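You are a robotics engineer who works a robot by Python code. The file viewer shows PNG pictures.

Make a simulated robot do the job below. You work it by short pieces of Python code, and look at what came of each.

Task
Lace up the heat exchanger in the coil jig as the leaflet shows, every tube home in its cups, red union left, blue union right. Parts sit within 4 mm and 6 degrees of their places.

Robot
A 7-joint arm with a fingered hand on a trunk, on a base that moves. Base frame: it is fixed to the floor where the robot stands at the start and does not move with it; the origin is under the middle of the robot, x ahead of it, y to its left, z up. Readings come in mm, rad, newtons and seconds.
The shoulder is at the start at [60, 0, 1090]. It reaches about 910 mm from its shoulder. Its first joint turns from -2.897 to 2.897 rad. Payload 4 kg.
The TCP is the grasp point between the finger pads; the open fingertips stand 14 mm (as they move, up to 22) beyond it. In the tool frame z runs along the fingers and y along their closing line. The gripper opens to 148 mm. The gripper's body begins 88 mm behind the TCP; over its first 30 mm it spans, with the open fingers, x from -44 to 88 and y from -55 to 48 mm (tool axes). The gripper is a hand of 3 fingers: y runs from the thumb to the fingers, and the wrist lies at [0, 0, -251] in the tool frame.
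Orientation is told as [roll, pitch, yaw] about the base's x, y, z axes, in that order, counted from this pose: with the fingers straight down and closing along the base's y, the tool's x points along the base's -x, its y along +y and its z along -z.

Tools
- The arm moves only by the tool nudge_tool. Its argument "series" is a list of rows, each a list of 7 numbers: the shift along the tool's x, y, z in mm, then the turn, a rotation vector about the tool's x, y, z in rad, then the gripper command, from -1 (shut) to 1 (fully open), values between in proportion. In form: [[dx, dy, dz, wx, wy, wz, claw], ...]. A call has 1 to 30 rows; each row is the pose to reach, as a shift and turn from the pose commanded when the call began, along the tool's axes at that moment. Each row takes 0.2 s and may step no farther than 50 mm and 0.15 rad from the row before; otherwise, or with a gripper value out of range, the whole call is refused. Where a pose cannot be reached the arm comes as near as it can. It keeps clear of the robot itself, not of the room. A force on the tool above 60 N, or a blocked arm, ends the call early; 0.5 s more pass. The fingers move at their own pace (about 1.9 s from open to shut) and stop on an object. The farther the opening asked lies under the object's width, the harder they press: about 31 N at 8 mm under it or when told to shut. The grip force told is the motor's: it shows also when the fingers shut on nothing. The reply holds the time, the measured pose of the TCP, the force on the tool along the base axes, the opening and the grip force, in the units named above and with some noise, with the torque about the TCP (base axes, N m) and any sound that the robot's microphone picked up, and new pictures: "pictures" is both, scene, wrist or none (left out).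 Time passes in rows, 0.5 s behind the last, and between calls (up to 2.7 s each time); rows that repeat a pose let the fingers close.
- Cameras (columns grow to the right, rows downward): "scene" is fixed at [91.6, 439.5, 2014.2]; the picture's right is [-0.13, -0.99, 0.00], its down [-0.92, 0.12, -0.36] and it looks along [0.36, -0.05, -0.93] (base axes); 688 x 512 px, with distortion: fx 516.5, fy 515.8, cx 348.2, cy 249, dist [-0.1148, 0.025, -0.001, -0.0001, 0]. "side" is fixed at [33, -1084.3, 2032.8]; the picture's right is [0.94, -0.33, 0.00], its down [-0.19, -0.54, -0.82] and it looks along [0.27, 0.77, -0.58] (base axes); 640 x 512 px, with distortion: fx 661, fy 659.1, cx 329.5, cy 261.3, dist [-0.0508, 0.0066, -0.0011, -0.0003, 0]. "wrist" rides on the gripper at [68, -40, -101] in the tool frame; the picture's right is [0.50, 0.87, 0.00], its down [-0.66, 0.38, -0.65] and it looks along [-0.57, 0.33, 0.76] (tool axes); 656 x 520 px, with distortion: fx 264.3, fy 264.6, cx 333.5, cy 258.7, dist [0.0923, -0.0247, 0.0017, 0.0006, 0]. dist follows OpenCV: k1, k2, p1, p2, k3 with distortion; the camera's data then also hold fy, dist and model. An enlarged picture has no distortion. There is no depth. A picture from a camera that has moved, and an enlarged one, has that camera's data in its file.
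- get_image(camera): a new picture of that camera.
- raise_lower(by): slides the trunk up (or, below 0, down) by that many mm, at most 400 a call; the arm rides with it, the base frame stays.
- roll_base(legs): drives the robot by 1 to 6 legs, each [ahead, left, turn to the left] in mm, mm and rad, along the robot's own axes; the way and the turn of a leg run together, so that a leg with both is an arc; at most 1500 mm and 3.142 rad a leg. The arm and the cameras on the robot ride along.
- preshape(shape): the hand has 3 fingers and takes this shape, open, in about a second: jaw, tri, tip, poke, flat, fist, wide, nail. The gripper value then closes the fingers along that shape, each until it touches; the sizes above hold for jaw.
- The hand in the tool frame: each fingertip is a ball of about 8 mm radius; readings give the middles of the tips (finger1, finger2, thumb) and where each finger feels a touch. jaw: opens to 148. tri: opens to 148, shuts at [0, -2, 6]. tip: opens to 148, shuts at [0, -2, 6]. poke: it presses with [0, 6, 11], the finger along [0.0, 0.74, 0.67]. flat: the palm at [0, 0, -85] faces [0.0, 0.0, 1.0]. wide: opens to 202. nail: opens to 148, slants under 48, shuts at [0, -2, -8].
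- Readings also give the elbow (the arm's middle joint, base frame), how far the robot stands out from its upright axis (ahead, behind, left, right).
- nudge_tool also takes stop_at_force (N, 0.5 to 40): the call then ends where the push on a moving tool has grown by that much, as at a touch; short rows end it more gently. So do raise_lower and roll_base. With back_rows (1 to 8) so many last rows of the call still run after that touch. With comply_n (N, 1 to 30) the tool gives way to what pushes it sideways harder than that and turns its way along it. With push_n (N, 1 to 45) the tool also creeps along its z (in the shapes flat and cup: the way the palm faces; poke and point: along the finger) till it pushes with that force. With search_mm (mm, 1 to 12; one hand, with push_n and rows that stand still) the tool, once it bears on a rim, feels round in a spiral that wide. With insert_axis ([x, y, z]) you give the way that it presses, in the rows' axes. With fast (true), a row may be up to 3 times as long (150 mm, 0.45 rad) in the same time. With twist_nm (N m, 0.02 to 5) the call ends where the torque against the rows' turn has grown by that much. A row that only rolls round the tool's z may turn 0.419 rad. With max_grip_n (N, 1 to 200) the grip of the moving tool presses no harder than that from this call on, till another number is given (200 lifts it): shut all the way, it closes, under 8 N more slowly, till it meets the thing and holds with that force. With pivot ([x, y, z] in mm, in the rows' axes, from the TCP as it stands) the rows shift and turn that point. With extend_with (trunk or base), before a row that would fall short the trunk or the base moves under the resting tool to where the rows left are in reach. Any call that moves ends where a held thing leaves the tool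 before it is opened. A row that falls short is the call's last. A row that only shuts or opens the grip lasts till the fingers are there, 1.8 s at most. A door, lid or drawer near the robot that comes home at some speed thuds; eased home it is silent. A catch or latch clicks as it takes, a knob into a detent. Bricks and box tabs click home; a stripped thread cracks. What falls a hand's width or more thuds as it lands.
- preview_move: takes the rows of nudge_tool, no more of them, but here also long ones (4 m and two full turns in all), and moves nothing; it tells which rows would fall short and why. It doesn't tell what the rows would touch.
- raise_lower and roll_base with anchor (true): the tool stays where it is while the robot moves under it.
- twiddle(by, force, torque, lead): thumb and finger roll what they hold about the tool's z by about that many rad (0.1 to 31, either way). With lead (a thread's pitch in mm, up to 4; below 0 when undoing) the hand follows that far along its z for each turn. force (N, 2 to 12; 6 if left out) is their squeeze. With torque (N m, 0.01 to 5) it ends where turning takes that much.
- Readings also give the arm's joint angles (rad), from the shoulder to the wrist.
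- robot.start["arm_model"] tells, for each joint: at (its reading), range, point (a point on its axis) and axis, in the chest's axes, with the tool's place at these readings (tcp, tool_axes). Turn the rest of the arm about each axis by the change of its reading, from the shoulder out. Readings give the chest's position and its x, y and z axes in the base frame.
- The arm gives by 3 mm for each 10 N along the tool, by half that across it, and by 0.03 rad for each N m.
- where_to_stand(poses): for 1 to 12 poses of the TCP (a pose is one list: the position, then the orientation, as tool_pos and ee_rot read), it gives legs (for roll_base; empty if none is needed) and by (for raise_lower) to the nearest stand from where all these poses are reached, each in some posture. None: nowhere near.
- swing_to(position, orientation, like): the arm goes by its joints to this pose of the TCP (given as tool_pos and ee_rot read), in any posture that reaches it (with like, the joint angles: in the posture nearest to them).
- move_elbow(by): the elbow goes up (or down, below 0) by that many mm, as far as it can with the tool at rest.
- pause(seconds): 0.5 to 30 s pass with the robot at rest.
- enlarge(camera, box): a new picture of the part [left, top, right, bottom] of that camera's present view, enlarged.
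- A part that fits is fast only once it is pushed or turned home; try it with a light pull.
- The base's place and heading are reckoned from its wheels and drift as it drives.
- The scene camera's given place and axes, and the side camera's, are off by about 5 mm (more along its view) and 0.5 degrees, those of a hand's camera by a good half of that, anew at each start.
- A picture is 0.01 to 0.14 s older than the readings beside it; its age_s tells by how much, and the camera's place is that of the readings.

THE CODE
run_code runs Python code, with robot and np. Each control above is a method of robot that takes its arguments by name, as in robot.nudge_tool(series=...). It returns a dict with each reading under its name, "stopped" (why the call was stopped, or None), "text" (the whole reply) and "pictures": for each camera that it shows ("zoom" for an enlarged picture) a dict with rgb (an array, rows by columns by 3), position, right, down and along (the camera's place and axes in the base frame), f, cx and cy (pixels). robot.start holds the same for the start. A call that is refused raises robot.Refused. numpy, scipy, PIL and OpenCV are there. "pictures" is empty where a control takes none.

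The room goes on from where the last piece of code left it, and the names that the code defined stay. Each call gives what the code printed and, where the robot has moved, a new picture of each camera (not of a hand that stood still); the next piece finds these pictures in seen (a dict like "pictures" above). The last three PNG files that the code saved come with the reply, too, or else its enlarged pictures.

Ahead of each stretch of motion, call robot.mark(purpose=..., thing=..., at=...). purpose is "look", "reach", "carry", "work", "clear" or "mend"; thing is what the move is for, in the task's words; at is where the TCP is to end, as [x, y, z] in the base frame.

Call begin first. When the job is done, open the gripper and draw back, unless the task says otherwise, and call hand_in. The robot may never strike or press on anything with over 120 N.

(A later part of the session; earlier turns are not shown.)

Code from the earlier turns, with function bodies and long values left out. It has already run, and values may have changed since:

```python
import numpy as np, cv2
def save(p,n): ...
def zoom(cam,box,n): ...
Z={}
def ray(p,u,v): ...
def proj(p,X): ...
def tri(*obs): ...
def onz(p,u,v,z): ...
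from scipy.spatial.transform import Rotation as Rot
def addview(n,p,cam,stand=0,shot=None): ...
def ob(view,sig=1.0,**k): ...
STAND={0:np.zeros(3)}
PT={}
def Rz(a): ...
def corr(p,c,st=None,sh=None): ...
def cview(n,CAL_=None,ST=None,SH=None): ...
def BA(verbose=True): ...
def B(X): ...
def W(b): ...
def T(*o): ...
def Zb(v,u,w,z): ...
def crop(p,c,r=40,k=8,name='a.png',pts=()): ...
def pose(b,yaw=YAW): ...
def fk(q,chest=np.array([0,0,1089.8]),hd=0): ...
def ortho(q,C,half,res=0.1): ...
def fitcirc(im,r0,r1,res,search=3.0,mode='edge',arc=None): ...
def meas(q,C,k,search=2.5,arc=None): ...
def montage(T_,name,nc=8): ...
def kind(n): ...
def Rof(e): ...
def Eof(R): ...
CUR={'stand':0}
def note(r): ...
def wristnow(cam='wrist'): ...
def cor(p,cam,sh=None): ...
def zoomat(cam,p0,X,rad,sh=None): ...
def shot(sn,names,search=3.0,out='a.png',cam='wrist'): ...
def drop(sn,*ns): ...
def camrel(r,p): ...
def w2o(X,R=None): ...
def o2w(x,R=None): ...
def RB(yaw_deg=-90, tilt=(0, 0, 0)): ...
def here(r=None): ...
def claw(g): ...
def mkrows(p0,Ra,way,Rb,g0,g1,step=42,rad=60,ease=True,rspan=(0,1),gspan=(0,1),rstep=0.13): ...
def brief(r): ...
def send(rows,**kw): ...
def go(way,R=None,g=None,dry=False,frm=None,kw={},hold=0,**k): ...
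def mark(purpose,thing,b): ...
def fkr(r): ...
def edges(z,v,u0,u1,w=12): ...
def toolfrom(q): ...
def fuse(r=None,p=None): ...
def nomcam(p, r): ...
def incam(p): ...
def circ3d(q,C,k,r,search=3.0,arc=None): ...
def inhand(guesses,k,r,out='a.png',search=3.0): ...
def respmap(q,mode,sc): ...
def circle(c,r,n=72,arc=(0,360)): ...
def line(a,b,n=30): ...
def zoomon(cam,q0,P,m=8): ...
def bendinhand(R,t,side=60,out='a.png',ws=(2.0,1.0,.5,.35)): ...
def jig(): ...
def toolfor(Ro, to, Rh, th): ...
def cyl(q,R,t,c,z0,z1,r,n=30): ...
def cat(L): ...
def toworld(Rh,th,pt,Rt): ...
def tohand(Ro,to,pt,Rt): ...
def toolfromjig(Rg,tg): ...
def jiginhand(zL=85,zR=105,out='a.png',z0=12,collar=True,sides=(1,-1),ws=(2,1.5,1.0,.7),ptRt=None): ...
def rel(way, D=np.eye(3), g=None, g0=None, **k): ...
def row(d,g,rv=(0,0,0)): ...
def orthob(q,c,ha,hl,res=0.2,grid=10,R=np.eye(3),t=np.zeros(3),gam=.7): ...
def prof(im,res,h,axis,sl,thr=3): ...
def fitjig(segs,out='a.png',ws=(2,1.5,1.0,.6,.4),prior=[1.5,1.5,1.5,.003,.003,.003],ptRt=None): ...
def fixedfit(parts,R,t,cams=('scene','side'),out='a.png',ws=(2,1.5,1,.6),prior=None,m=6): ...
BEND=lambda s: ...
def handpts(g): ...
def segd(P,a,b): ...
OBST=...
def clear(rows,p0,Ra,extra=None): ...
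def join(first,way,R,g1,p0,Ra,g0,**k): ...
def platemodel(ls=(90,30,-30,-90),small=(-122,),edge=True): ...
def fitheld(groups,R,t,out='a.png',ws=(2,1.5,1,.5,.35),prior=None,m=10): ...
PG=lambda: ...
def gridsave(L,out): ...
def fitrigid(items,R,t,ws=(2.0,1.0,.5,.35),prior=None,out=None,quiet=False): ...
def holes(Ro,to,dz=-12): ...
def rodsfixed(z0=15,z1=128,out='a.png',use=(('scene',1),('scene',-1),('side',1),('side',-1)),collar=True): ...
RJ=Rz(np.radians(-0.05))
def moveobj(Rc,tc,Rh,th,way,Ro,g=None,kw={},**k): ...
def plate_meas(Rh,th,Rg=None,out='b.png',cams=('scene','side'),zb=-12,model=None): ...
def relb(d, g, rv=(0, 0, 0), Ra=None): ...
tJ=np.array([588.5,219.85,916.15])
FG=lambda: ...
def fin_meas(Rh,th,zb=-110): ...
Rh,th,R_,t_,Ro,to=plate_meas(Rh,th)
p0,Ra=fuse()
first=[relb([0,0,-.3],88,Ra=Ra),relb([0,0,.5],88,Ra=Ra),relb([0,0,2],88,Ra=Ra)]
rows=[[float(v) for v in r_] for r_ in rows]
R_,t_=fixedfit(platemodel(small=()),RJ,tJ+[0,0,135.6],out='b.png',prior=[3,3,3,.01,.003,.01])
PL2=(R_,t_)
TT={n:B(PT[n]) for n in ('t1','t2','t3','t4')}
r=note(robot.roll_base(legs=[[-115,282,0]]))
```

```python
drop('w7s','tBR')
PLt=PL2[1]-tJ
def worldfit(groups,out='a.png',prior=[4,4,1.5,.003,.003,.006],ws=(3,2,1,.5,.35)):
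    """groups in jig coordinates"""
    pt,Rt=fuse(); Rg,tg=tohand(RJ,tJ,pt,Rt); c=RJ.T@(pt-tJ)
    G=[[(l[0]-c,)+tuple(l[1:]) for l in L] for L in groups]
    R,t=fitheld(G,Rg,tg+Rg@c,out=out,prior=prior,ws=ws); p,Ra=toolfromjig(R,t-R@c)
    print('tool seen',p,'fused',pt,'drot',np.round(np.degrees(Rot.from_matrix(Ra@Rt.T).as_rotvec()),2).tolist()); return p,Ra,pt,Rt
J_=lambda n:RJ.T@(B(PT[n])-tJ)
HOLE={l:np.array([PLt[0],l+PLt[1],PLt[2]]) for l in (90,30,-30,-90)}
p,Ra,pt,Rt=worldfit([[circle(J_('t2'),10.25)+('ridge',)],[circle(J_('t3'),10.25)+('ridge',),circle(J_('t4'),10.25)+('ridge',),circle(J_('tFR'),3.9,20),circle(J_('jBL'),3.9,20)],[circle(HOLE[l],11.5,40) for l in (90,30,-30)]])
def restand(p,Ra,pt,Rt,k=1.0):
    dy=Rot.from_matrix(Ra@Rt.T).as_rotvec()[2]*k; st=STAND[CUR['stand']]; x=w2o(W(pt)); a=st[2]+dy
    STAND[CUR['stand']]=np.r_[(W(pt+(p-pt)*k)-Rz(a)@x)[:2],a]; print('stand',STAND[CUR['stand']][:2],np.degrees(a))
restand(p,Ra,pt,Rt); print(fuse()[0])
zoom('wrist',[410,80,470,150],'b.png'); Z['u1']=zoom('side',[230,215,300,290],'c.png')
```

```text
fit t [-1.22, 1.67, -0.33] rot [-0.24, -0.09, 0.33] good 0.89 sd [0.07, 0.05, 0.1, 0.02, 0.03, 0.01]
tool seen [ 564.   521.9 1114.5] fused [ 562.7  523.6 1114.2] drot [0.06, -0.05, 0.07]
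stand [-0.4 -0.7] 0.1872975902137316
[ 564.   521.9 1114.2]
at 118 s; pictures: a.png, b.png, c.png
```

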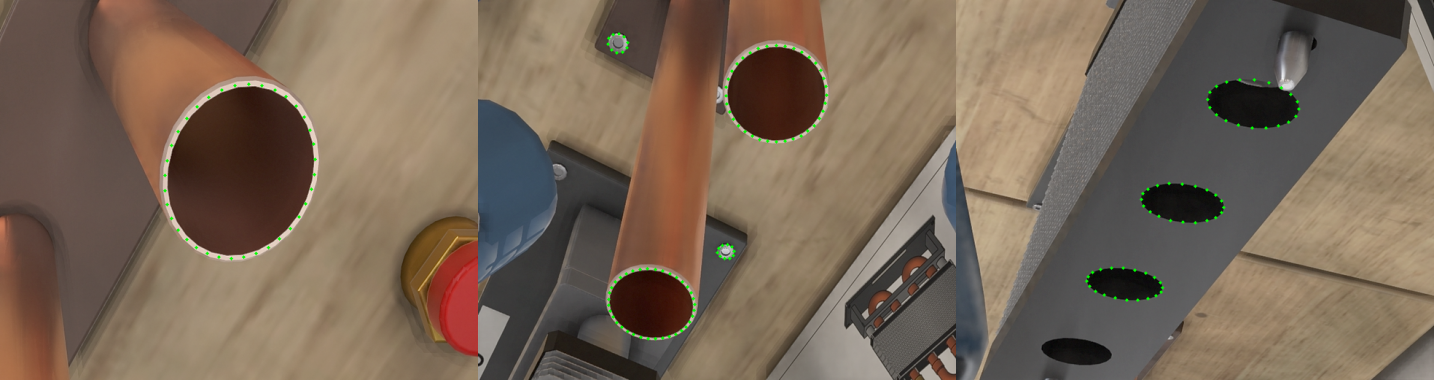

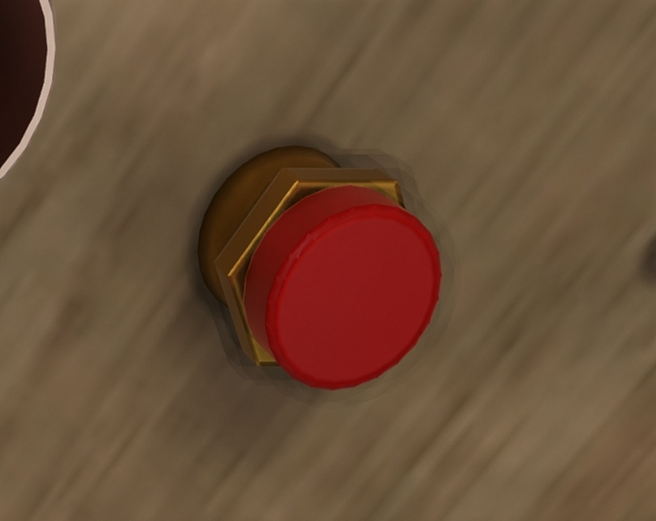

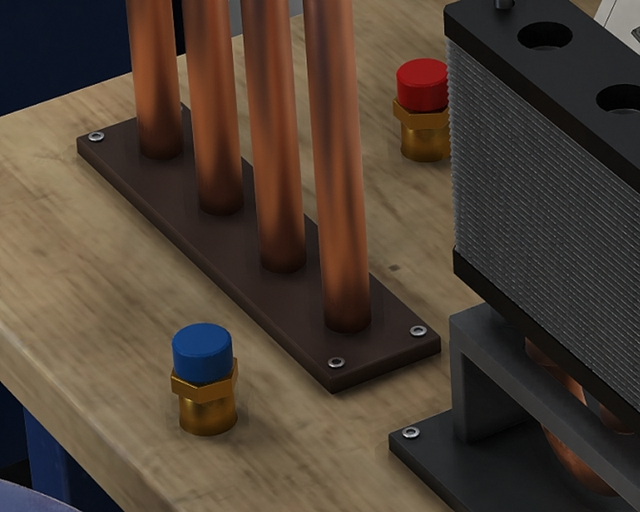

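```python
GC=np.array([-2.4,1.0,10.])
def rim_meas(g,out='a.png',r=10.25):
    R,t=fitheld([[circle([0,0,0],r)+('ridge',)]],np.eye(3),np.array(g,float),prior=[4,4,4,.004,.004,.0001],ws=(3,2,1,.5,.35),out=out); return t
tp=TT['t3']-GC
r=go([tp+[0,0,45],tp],RB(),44,frm=(p,Ra),rad=25,step=30,gspan=(0,.5))
t=rim_meas(GC); d=(t-GC)*[1,1,0]; print(d)
r=send([row(d,44),row(d,0),row(d,0)],max_grip_n=26); CUR['g']=0
t=rim_meas(GC)
```

```text
t 118.9 stop None | bench [ 571.4  518.3 1018. ] rot [-0.0, 0.4, 0.07] | F [ 0.2  0.3 -0.2] M [-0.0, -0.04, -0.01] gap 44.6 grip 0.0 tips [[26.0, 14.3, 5.7], [-26.0, 14.4, 6.0], [0.0, -30.1, 6.6]]
    ["joints allow a turn about the tool's z of: [3.142, -4.363]"]
fit t [-1.79, 1.22, 10.12] rot [-0.02, -0.03, 0.0] good 1.0 sd [0.17, 0.3, 0.4, 0.22, 0.22, 0.01]
[0.6 0.2 0. ]
t 120.8 stop None | bench [ 571.5  518.6 1018.4] rot [0.11, 0.4, 0.19] | F [ 0.5  0.6 -0.3] M [0.06, -0.02, 0.02] gap 16.7 grip 17.8 tips [[16.3, 10.9, 5.7], [-12.5, 5.4, 5.2], [0.1, -13.8, 4.7]]
    ['mean force: [-0.25, 0.03, 0.3]', 'touch: [[12.3, 7.1, 6.3], [-7.2, 4.6, 5.3], [1.6, -9.0, 4.4]]', "joints allow a turn about the tool's z of: [3.142, -4.363]"]
fit t [1.39, 2.08, 10.12] rot [-0.05, 0.03, -0.0] good 1.0 sd [0.19, 0.32, 0.43, 0.22, 0.22, 0.01]
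at 121 s; pictures: scene, wrist, side, a.png
```

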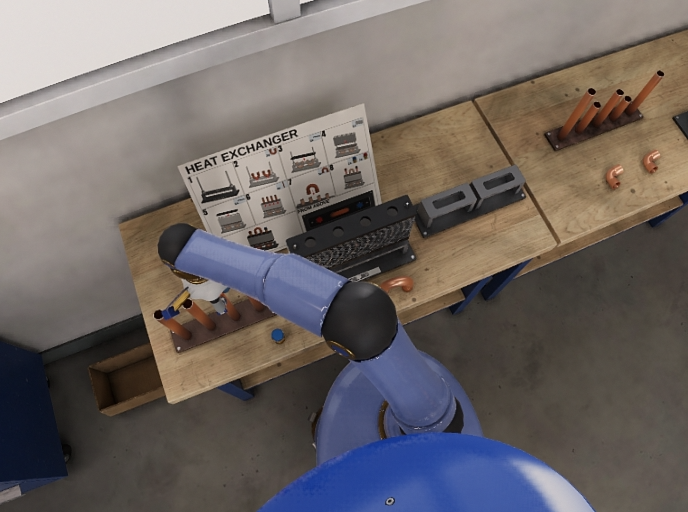

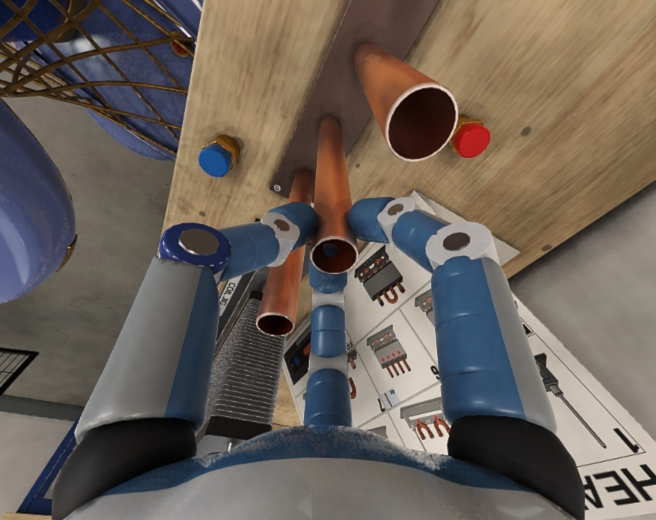

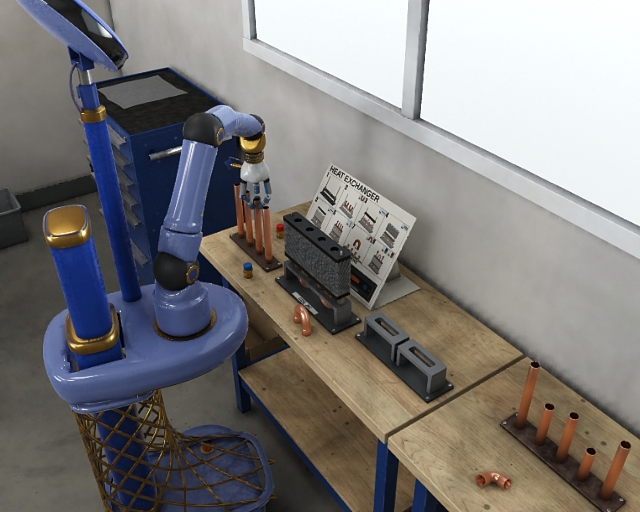

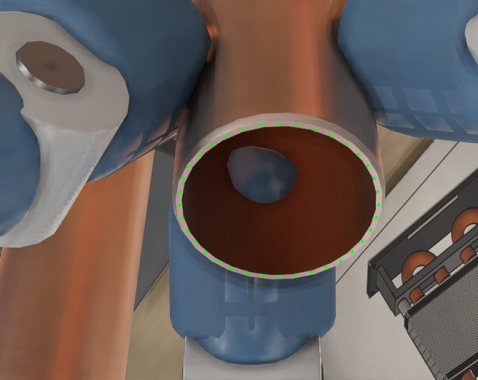

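```python
mark('carry','tube',HOLE[-90]+tJ+[0,0,30])
r=send([row([-1.5*min(1,z/20),-.5,z],0) for z in (3,9,19,33,52,75,95,110)])
def tubeparts(q,R,t,L=200,z0=-30,bottom=True):
    out=[circle([0,0,0],10.25,48)+('ridge',)]+cyl(q,R,t,[0,0],z0,-L+3,11.0,40)
    if bottom:
        cam=R.T@(B(q['position'])-t); a0=np.degrees(np.arctan2(cam[1],cam[0])); out.append(circle([0,0,-L+.4],11,24,(a0-70,a0+70)))
    return out
Z['sd']=zoom('side',[215,150,315,290],'c.png'); zoom('wrist',[280,90,390,290],'b.png')
```

```text
t 122.9 stop None | bench [ 570.2  517.6 1128.2] rot [0.11, 0.4, 0.19] | F [ 0.1 -0.5 -2. ] M [-0.04, 0.01, -0.02] gap 16.6 grip 26.0 tips [[16.3, 10.9, 5.7], [-10.4, 5.9, 4.3], [0.1, -13.8, 4.7]]
    ['touch: [[13.6, 8.3, 4.7], [-6.3, 5.3, 4.1], [0.8, -8.8, 5.0]]', "joints allow a turn about the tool's z of: [2.443, -4.363]"]
at 123 s; pictures: scene, wrist, side, c.png, b.png
```

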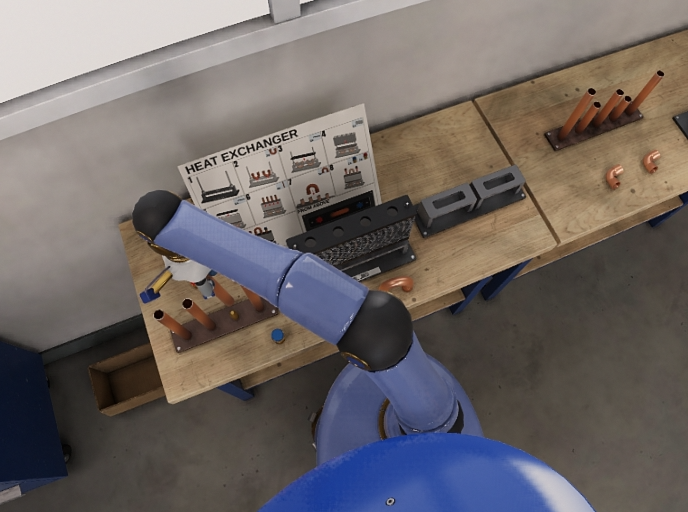

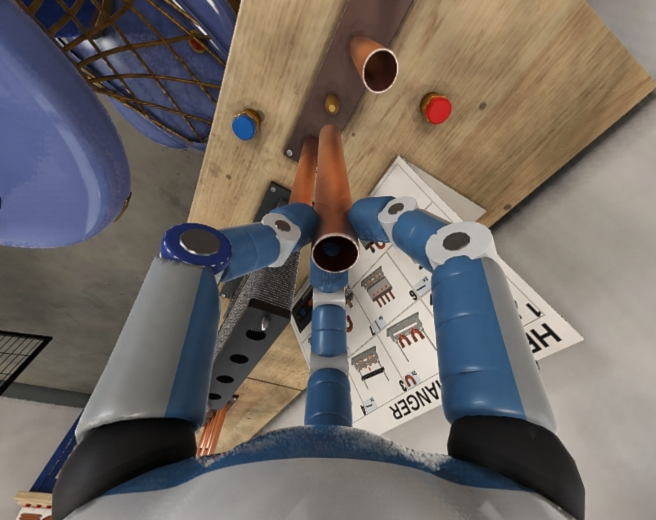

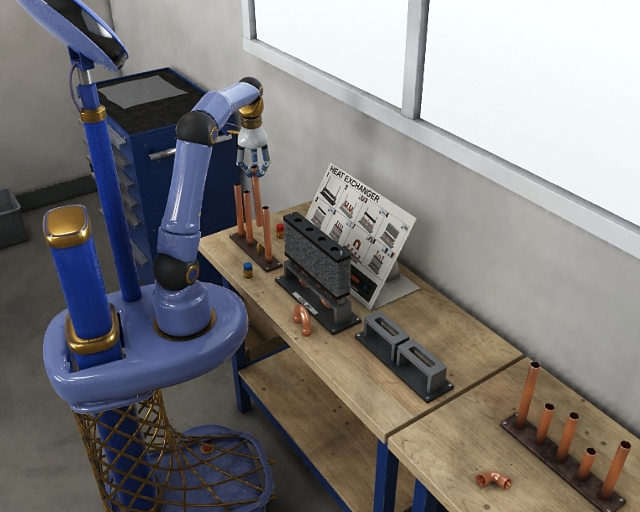

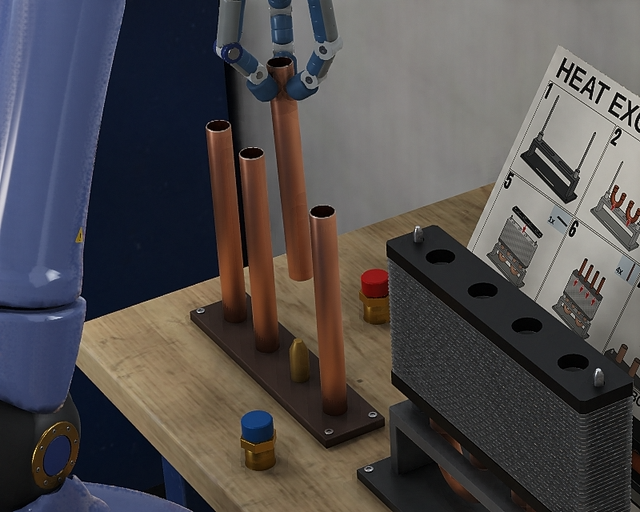

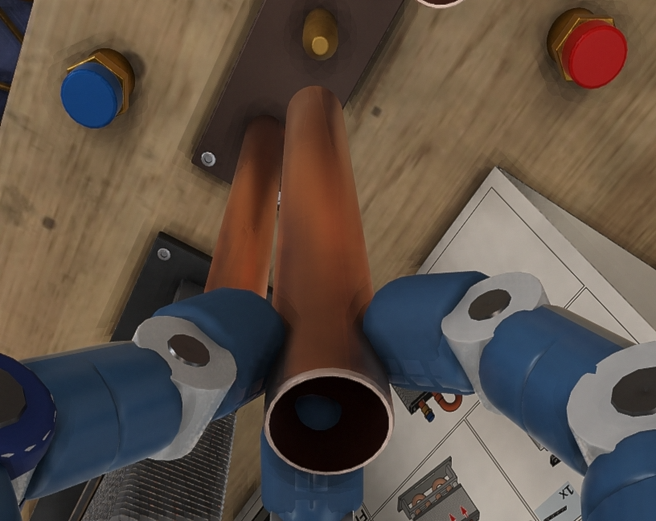

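```python
def tube_inhand(R,t,L=200,zb=None,out='a.png',ws=(8,6,3,2,1,.5)):
    # coarse: bottom end first
    q0=incam(wristnow()); 
    top=lambda q,R,t:[circle([0,0,0],10.25,48)+('ridge',)]
    qt=incam(zoomon('wrist',q0,circle([0,0,0],13)[0]@R.T+t,10))
    qb=incam(zoomon('wrist',q0,np.vstack([circle([0,0,-35],14)[0],circle([0,0,-(zb or L)],22)[0]])@R.T+t,8))
    for i,w in enumerate(ws):
        P=tubeparts(qb,R,t,L,-38,bottom=zb is None) if zb is None else [None]+cyl(qb,R,t,[0,0],-38,-zb,11.0,40)
        items=[(qt,)+circle([0,0,0],10.25,48)+('ridge',)]+[(qb,l[0],l[1],'edge') for l in P[1:]]
        R,t=fitrigid(items,R,t,ws=(w,),prior=[10,10,10,.2,.2,1e-4],quiet=i<len(ws)-1,out=out if i==len(ws)-1 else None)
    return R,t
Rh,th=tube_inhand(Rot.from_rotvec(np.radians([-1.8,-.3,0])).as_matrix(),np.array([1.5,3.5,10.]),ws=(4,3,2,1,.5))
pt,Rt=fuse(); Ro,to=toworld(Rh,th,pt,Rt); print(to,to+Ro@[0,0,-200])
R_,t_=fixedfit(lambda q,R,t:tubeparts(q,R,t),Ro,to,cams=('side',),out='b.png',prior=[.7,.7,.7,.005,.005,1e-4]); print(t_,t_+R_@[0,0,-200])
```

```text
fit t [1.13, 3.49, 10.11] rot [-2.98, -0.39, 0.0] good 0.91 sd [0.14, 0.22, 0.3, 0.05, 0.04, 0.01]
[ 571.9  520.7 1138.4] [572.4 510.7 938.7]
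fit t [571.53, 520.82, 1138.38] rot [-2.85, -0.21, 0.13] good 0.54 sd [0.32, 0.55, 0.34, 0.11, 0.09, 0.01]
[ 571.5  520.8 1138.4] [572.3 510.9 938.6]
at 123 s; pictures: a.png, b.png
```

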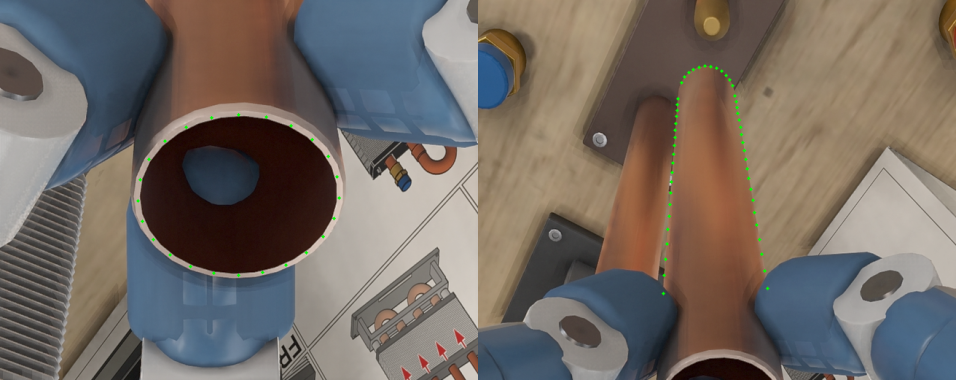

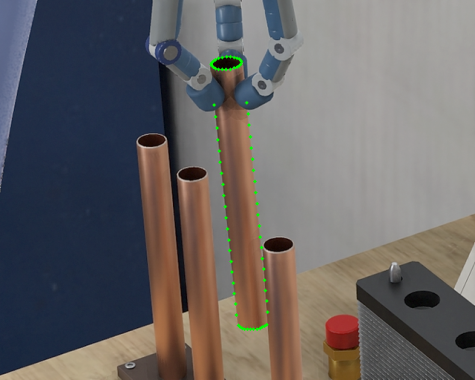

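```python
def hw(l): return tJ+RJ@HOLE[l]
def tube_to_hover(l,Rh,th,zt=1288,h=14):
    p0,Ra=fuse(); pt,Rt=toolfor(np.eye(3),hw(l)+[0,0,200+h],Rh,th)
    way=[[p0[0]+2,p0[1],zt],[pt[0],pt[1],zt],pt]; CUR['gh']=20
    ex=np.array([list(RB().T@(th+Rh@[0,0,-z]))+[11] for z in np.linspace(0,189,20)])
    rows=mkrows(p0,Ra,way,Rt,0,0,rad=[55,25],step=40,rspan=(0,.6)); print(len(rows),clear(rows,p0,Ra,ex)); return rows
OBST.update({n+'_':(TT[n]-[0,0,200],TT[n]-[0,0,11],11) for n in ('t1','t2','t4')})
rows=tube_to_hover(-90,Rh,th); print(robot.preview_move(series=rows)['text'])
r=send(rows)
Rh,th=tube_inhand(Rh,th,ws=(4,3,2,1,.5))
p,Ra,pt,Rt=worldfit([[circle(HOLE[l],11.5,40) for l in (-30,30)],[circle(HOLE[-90],11.5,40,(100,260)),line(HOLE[-90]+[-24,60,0],HOLE[-90]+[-24,-40,0]),line(HOLE[-90]+[24,60,0],HOLE[-90]+[24,-20,0])]],out='b.png',prior=[2,2,1,.002,.002,.003])
for P_,R_ in ((p,Ra),(pt,Rt)):
    Ro,to=toworld(Rh,th,P_,R_); print('top',to-hw(-90),'bottom',to+Ro@[0,0,-200]-hw(-90))
R_,t_=fixedfit(lambda q,R,t:tubeparts(q,R,t),Ro,to,cams=('side','scene'),out='c.png',prior=[1,1,1,.005,.005,1e-4]); print(t_-hw(-90),t_+R_@[0,0,-200]-hw(-90))
```

```text
16 {'rodL': 32.1, 'rodR': 19.9, 'topbend': 203.0, 'leaf': 151.5, 'sill': 238.8, 't1_': 103.4, 't2_': 43.7, 't4_': 29.5}
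every row is in reach
fingertips at the last pose, as now bent (base frame): [[539.0, 296.0, 1252.0], [541.0, 270.0, 1252.0], [519.0, 274.0, 1252.0]]
t 126.6 stop None | bench [ 587.1  127.2 1256. ] rot [2.81, 0.1, -0.44] | F [-0.3 -1.  -1.4] M [-0.03, -0.0, 0.0] gap 15.9 grip 26.3 tips [[17.6, 10.6, 6.4], [-10.3, 6.5, 3.9], [-0.2, -13.2, 5.5]]
    ['touch: [[12.7, 6.1, 5.4], [-5.0, 5.2, 3.5], [2.2, -8.2, 5.2]]', "joints allow a turn about the tool's z of: [3.316, -2.793]"]
fit t [0.96, 4.84, 10.62] rot [-2.43, 0.24, 0.02] good 0.67 sd [0.15, 0.25, 0.35, 0.06, 0.04, 0.01]
fit t [-1.01, 0.54, -0.26] rot [-2.83, -0.03, 0.29] good 0.67 sd [0.4, 0.41, 0.38, 0.11, 0.11, 0.06]
tool seen [ 587.   127.4 1256.7] fused [ 586.   128.  1256.4] drot [-0.0, -0.01, 0.06]
top [ -1.    1.8 215.6] bottom [-2.   3.2 15.6]
top [ -2.    2.3 215.4] bottom [-3.   3.8 15.4]
fit t [587.81, 131.84, 1267.31] rot [-0.25, 0.51, -0.38] good 0.58 sd [0.1, 0.08, 0.1, 0.04, 0.05, 0.01]
[ -1.2   1.9 215.4] [-3.   1.  15.4]
at 127 s; pictures: scene, wrist, side, a.png, b.png, c.png
```

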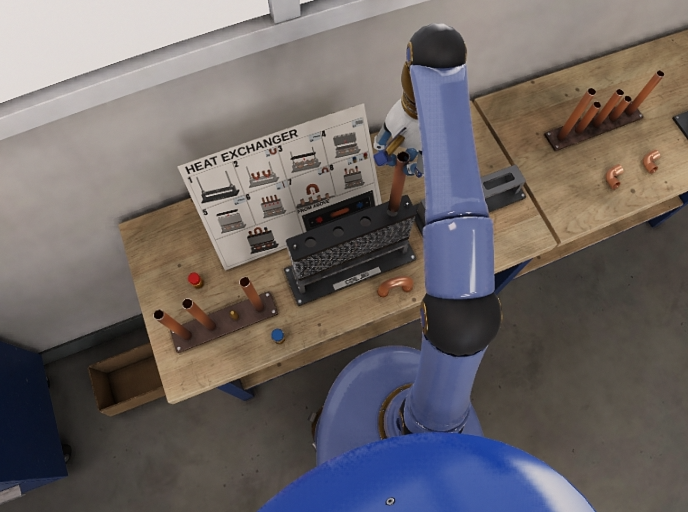

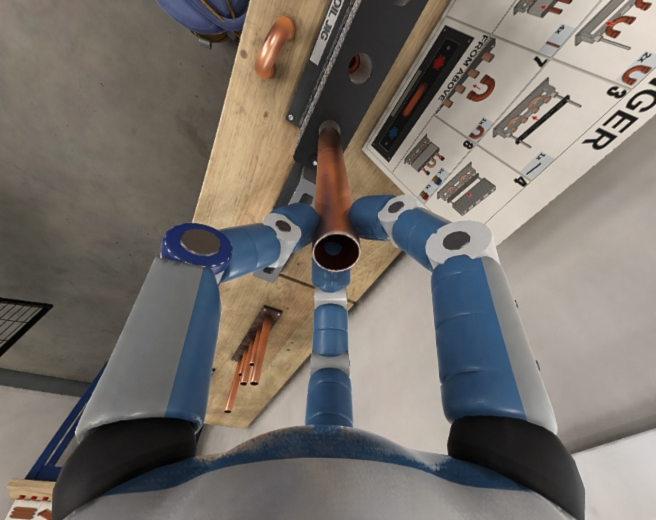

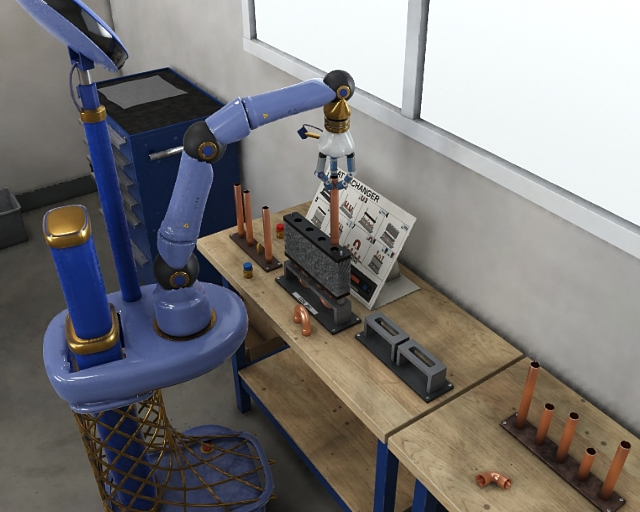

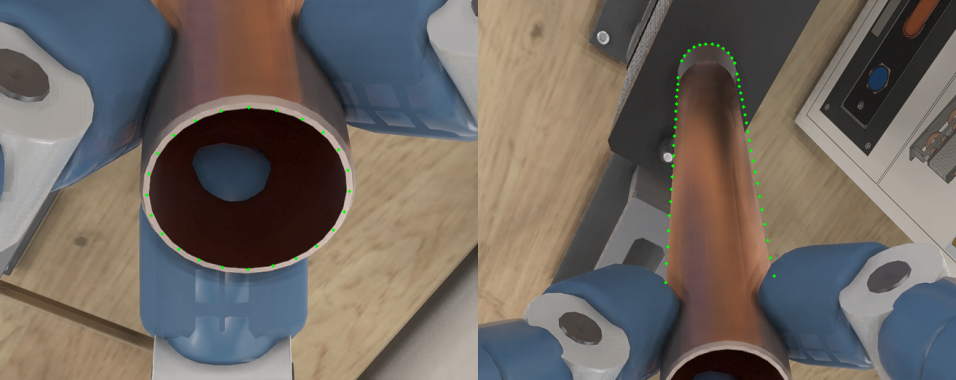

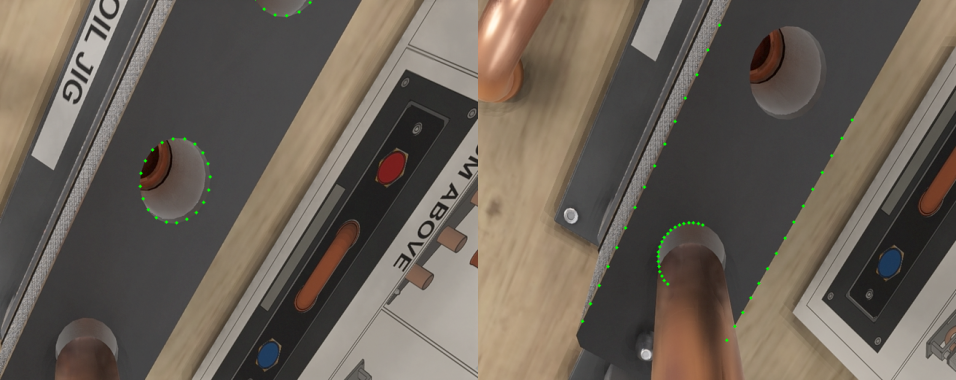

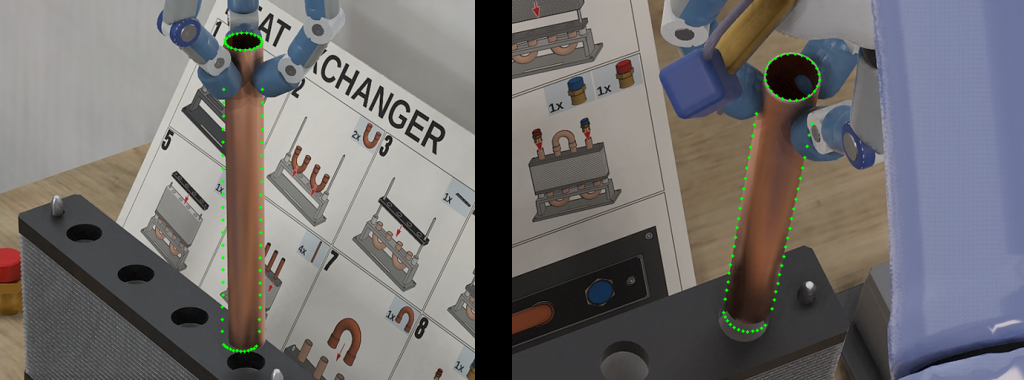

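```python
def tube_fixed(R,t,l,zb=None,out='c.png',cams=('side','scene'),ws=(3,2,1.5,1,.6),prior=[2,2,1,.02,.02,1e-4]):
    f=(lambda q,R,t:tubeparts(q,R,t,z0=-38)) if zb is None else (lambda q,R,t:[circle([0,0,0],10.25,48)+('ridge',)]+cyl(q,R,t,[0,0],-38,-zb,11,40))
    R,t=fixedfit(f,R,t,cams=cams,out=out,prior=prior,ws=ws); print('fixed top',np.round(t-hw(l),2).tolist(),'bottom',np.round(t+R@[0,0,-200]-hw(l),2).tolist()); return R,t
R_,t_=tube_fixed(R_,t_,-90)
Rg,tg=tohand(R_,t_,p,Ra)
Rh,th=tube_inhand(Rg,th,ws=(1.5,1,.7,.5))
Ro,to=toworld(Rh,th,p,Ra); print('top',to-hw(-90),'bottom',to+Ro@[0,0,-200]-hw(-90))
```

```text
fit t [587.71, 131.94, 1267.51] rot [-0.88, -0.43, -0.39] good 0.76 sd [0.09, 0.08, 0.1, 0.04, 0.04, 0.01]
fixed top [-1.29, 2.0, 215.61] bottom [0.19, -1.09, 15.64]
fit t [1.13, 4.53, 10.16] rot [-3.9, -0.5, -0.03] good 0.89 sd [0.13, 0.2, 0.29, 0.05, 0.04, 0.01]
top [ -0.9   1.5 215.1] bottom [ 0.7 -2.2 15.2]
at 127 s; pictures: c.png, a.png
```

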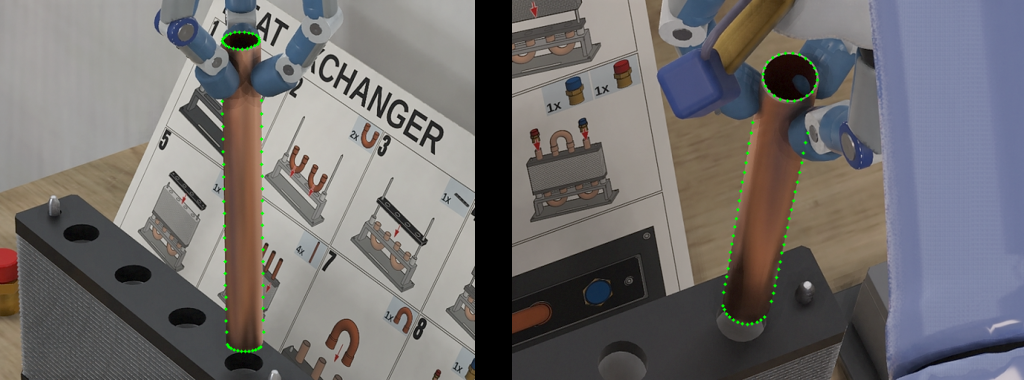

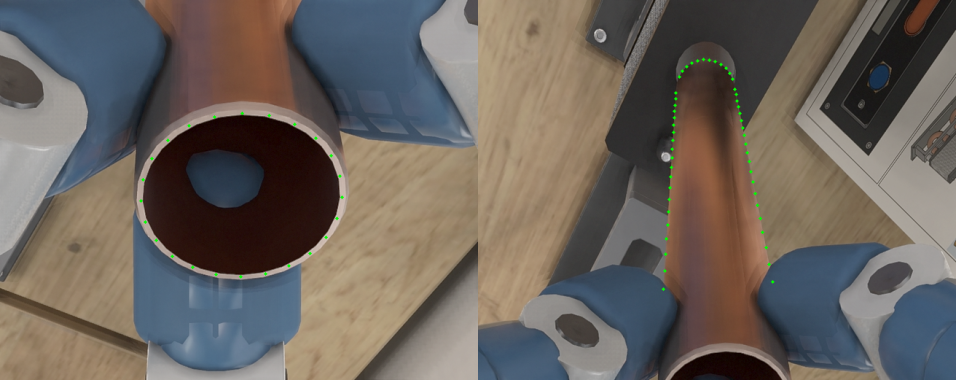

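```python
def blend(Ra_,ta,Rb_,tb,k):
    return Rot.from_rotvec(k*Rot.from_matrix(Rb_@Ra_.T).as_rotvec()).as_matrix()@Ra_, ta+(tb-ta)*k
def upright(R):   # same axis as R, no twist
    z=R[:,2]; v=np.cross([0,0,1],z); return Rot.from_rotvec(v/np.linalg.norm(v)*np.arcsin(np.linalg.norm(v))).as_matrix()
def tube_rows(R,t,l,dzs,fs=None,k=1.0,g=0):
    """rows that bring the held tube, now at (R,t), onto the hole's axis while going down by dzs"""
    pt,Ra=fuse(); rv=-k*Rot.from_matrix(upright(R)).as_rotvec(); D=Rot.from_rotvec(rv).as_matrix()
    b=t+R@[0,0,-200]; b2=pt+D@(b-pt); d=(hw(l)-b2)*[1,1,0]; print('shift',np.round(d,2),'turn',np.round(np.degrees(rv),2))
    fs=fs or [1]*len(dzs)
    return [relb(d*f+[0,0,-z],g,rv*f,Ra) for z,f in zip(dzs,fs)]
Rb_,tb_=blend(upright(R_),t_,upright(Ro),to,.25)
r=send(tube_rows(Rb_,tb_,-90,(4,9,12.5),(.6,1,1)))
R_,t_=tube_fixed(np.eye(3),hw(-90)+[0,0,203],-90,ws=(2,1.5,1,.6))
```

```text
shift [ 1.1 -1.7 -0. ] turn [ 0.9  0.4 -0. ]
t 127.4 stop None | bench [ 587.8  127.2 1243.7] rot [3.84, 0.79, -0.42] | F [ 0.8 -0.6 -2.1] M [-0.05, 0.04, 0.01] gap 15.9 grip 26.0 tips [[15.3, 9.7, 6.2], [-10.3, 6.5, 3.9], [-0.2, -13.2, 5.5]]
    ['touch: [[13.0, 7.1, 6.4], [-4.7, 4.6, 4.6], [2.8, -9.7, 5.7]]', "joints allow a turn about the tool's z of: [3.316, -2.793]"]
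fit t [589.55, 130.01, 1254.93] rot [0.12, 0.22, 0.0] good 0.78 sd [0.08, 0.07, 0.09, 0.04, 0.04, 0.01]
fixed top [0.55, 0.07, 203.03] bottom [-0.21, 0.5, 3.03]
at 127 s; pictures: scene, wrist, side, c.png
```

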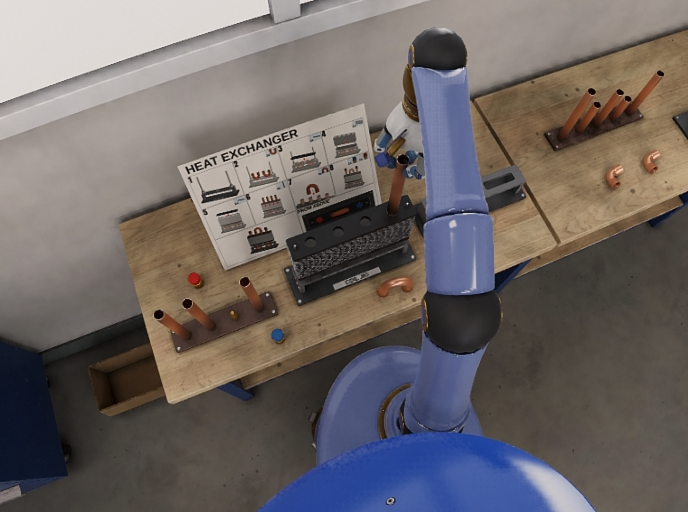

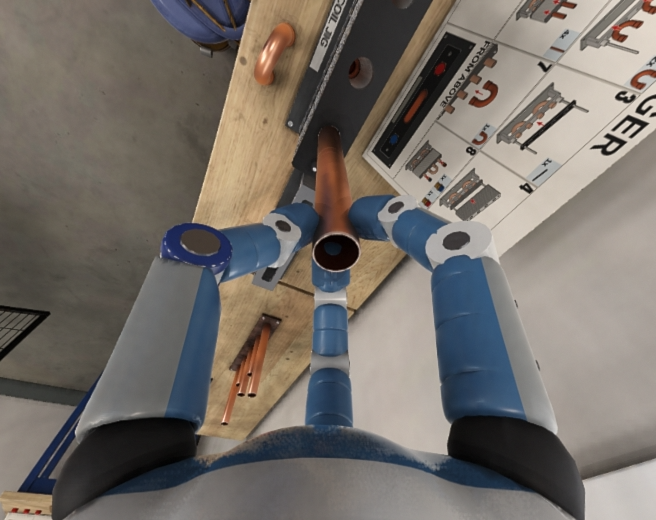

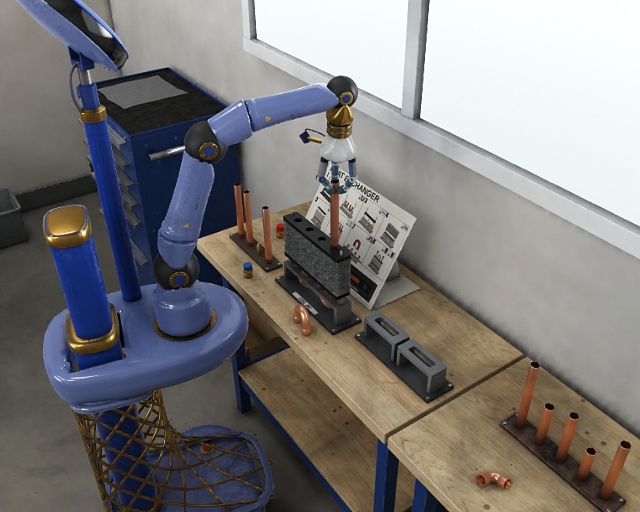

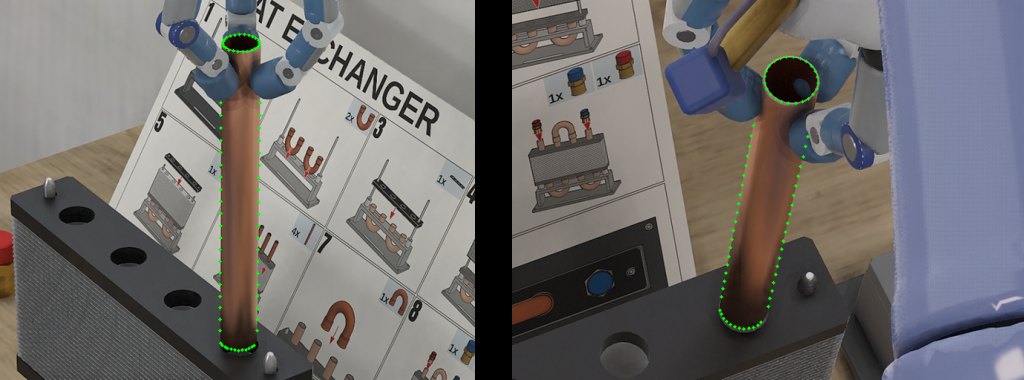

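```python
Ra=fuse()[1]
r=send([relb([.1,-.35,-z],0,Ra=Ra) for z in (2,5,9,14,19,24,29,34,39)],stop_at_force=5)
dz=1243.7-here()[0][2]
R_,t_=tube_fixed(np.eye(3),hw(-90)+[0,0,203-dz],-90,zb=198-dz,ws=(2,1.5,1,.6))
```

```text
t 129.7 stop None | bench [ 587.1  125.4 1205.2] rot [3.78, 0.79, -0.42] | F [ 0.7  0.2 -1.3] M [-0.03, -0.01, 0.01] gap 16.0 grip 25.6 tips [[15.9, 11.4, 5.4], [-10.3, 6.5, 3.9], [-0.2, -13.2, 5.5]]
    ['touch: [[13.0, 8.1, 6.3], [-4.8, 6.5, 4.8], [1.4, -9.5, 5.3]]', "joints allow a turn about the tool's z of: [3.316, -2.793]"]
fit t [589.98, 128.82, 1215.41] rot [0.53, 0.45, 0.0] good 0.83 sd [0.1, 0.08, 0.13, 0.06, 0.07, 0.01]
fixed top [0.98, -1.12, 163.52] bottom [-0.58, 0.74, -36.46]
at 130 s; pictures: scene, wrist, side, c.png
```

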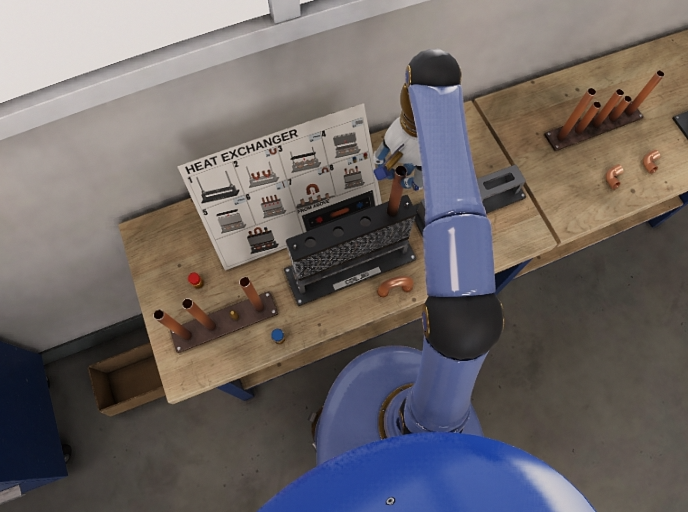

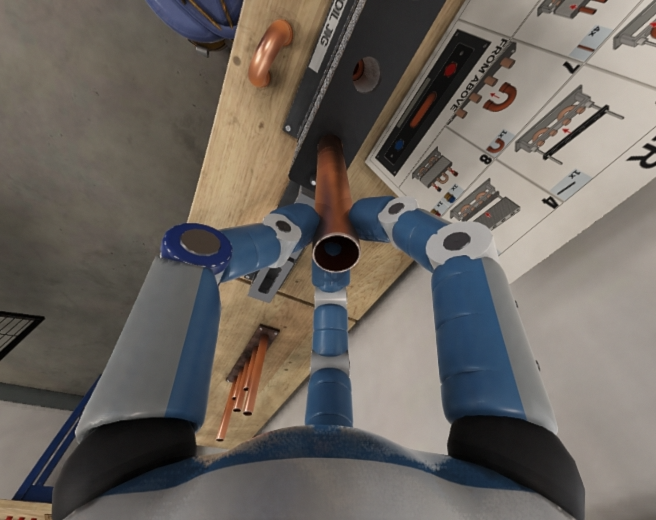

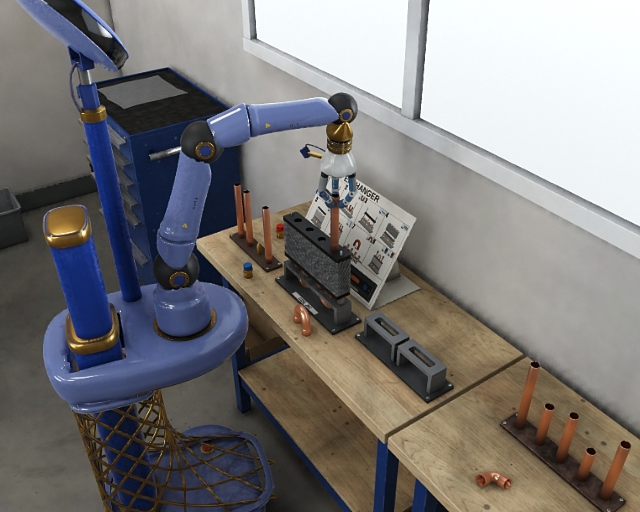

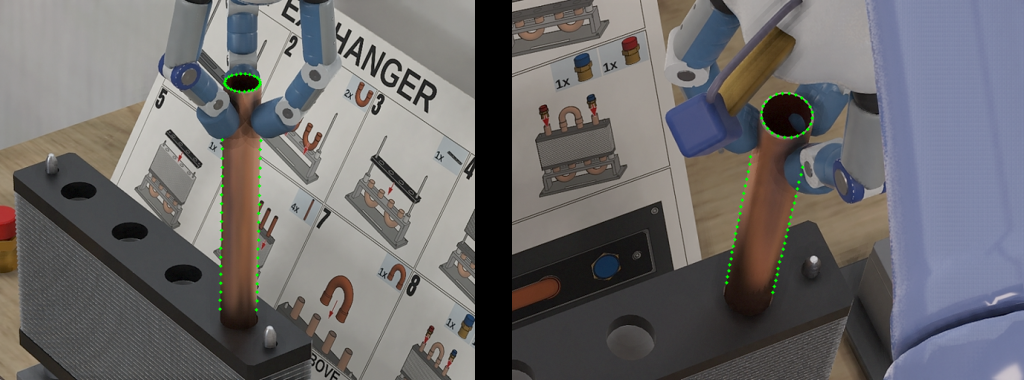

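```python
Ra=fuse()[1]
r=send([relb([-1.0,1.0,-z],0,Ra=Ra) for z in np.linspace(5,80,16)],stop_at_force=7)
dz=1243.7-here()[0][2]
R_,t_=tube_fixed(np.eye(3),hw(-90)+[0,0,202.5-dz],-90,zb=196-dz,ws=(2,1.5,1,.6),prior=[2,2,2,.005,.005,1e-4])
```

```text
t 133.4 stop None | bench [ 586.4  126.1 1125.8] rot [3.73, 0.67, -0.36] | F [ 0.7  0.3 -1.4] M [-0.04, 0.02, 0.0] gap 16.0 grip 25.9 tips [[15.9, 11.4, 5.4], [-9.9, 6.5, 5.4], [-0.2, -13.2, 5.5]]
    ['touch: [[13.2, 8.0, 5.1], [-5.7, 5.8, 4.7], [2.0, -9.2, 5.1]]', "joints allow a turn about the tool's z of: [3.316, -2.618]"]
fit t [588.83, 129.46, 1135.42] rot [0.37, 0.1, -0.0] good 0.75 sd [0.11, 0.09, 0.14, 0.1, 0.11, 0.01]
fixed top [-0.17, -0.48, 83.52] bottom [-0.52, 0.81, -116.47]
at 133 s; pictures: scene, wrist, side, c.png
```

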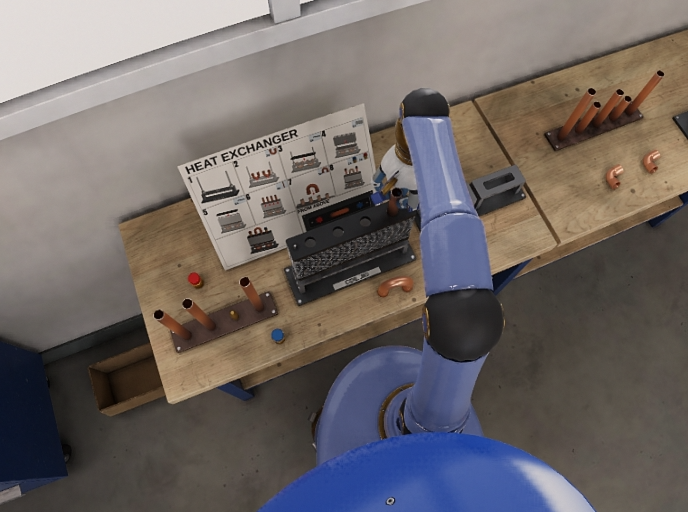

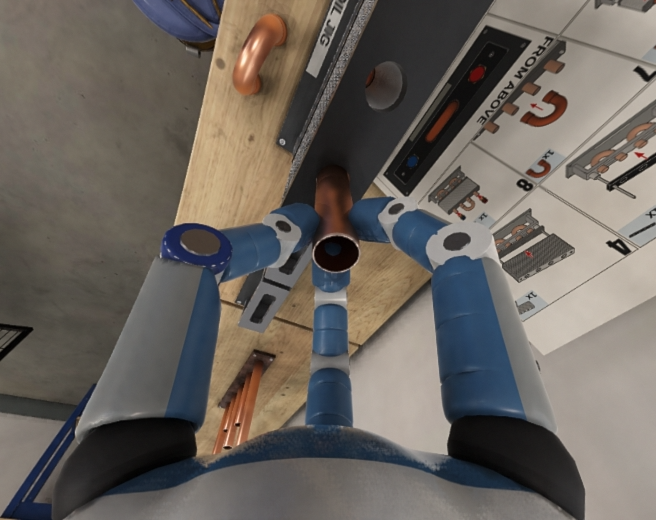

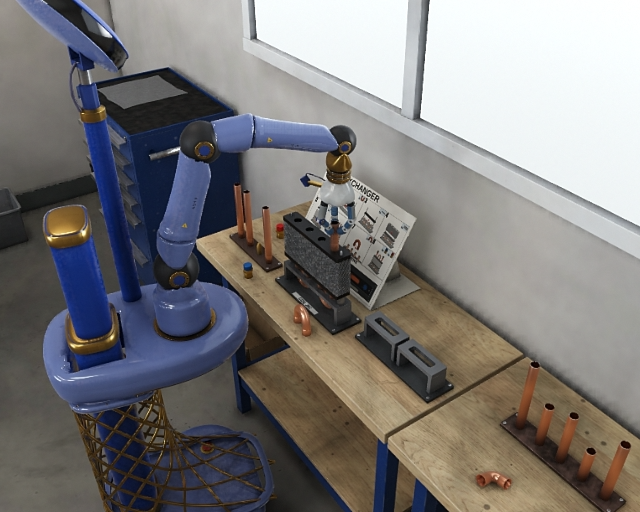

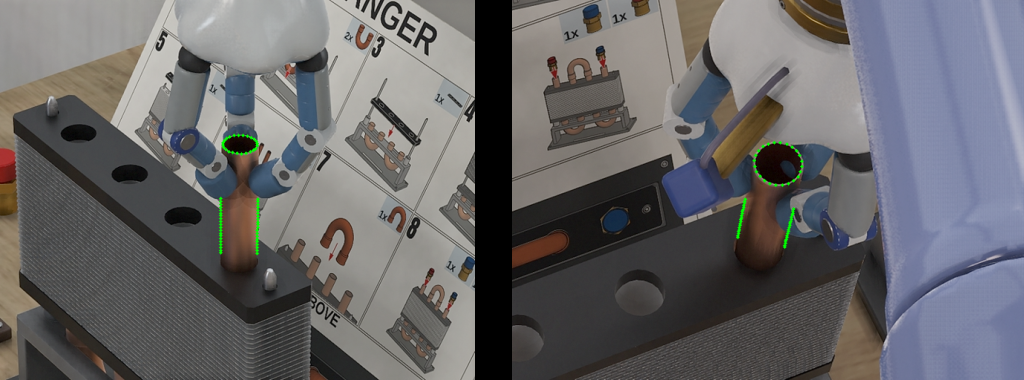

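```python
Ra=fuse()[1]
r=send([relb([0,.4,-z],0,Ra=Ra) for z in (4,8,13,18,23,27,31,35,39,42,45)],stop_at_force=8)
def tube_top(l,zg,out='c.png',cams=('side','scene'),ws=(3,2,1,.6)):
    R,t=fixedfit([circle([0,0,0],10.25,60)+('ridge',)],np.eye(3),hw(l)+[0,0,zg],cams=cams,out=out,prior=[1,1,4,.002,.002,1e-4],ws=ws); print('top',l,np.round(t-hw(l),2).tolist()); return t
dz=1125.8-here()[0][2]; t=tube_top(-90,83.5-dz); print(rim_meas(th,out=None))
```

```text
t 136.1 stop None | bench [ 586.7  128.3 1081.1] rot [3.73, 0.67, -0.36] | F [-0.4 -0.2  1.2] M [-0.05, -0.01, 0.03] gap 15.7 grip 25.8 tips [[15.7, 11.0, 5.7], [-9.9, 6.5, 5.4], [-0.2, -13.2, 5.5]]
    ['touch: [[12.7, 7.6, 5.3], [-6.5, 6.3, 5.7], [0.7, -8.7, 4.9]]', "joints allow a turn about the tool's z of: [3.491, -2.793]"]
fit t [589.2, 130.32, 1091.8] rot [0.01, -0.0, -0.0] good 0.82 sd [0.13, 0.1, 0.16, 0.11, 0.11, 0.01]
top -90 [0.2, 0.38, 39.91]
fit t [1.01, 4.69, 11.66] rot [-0.07, -0.01, -0.0] good 0.69 sd [0.24, 0.41, 0.57, 0.23, 0.22, 0.01]
[ 1.   4.7 11.7]
at 136 s; pictures: scene, wrist, side, c.png
```

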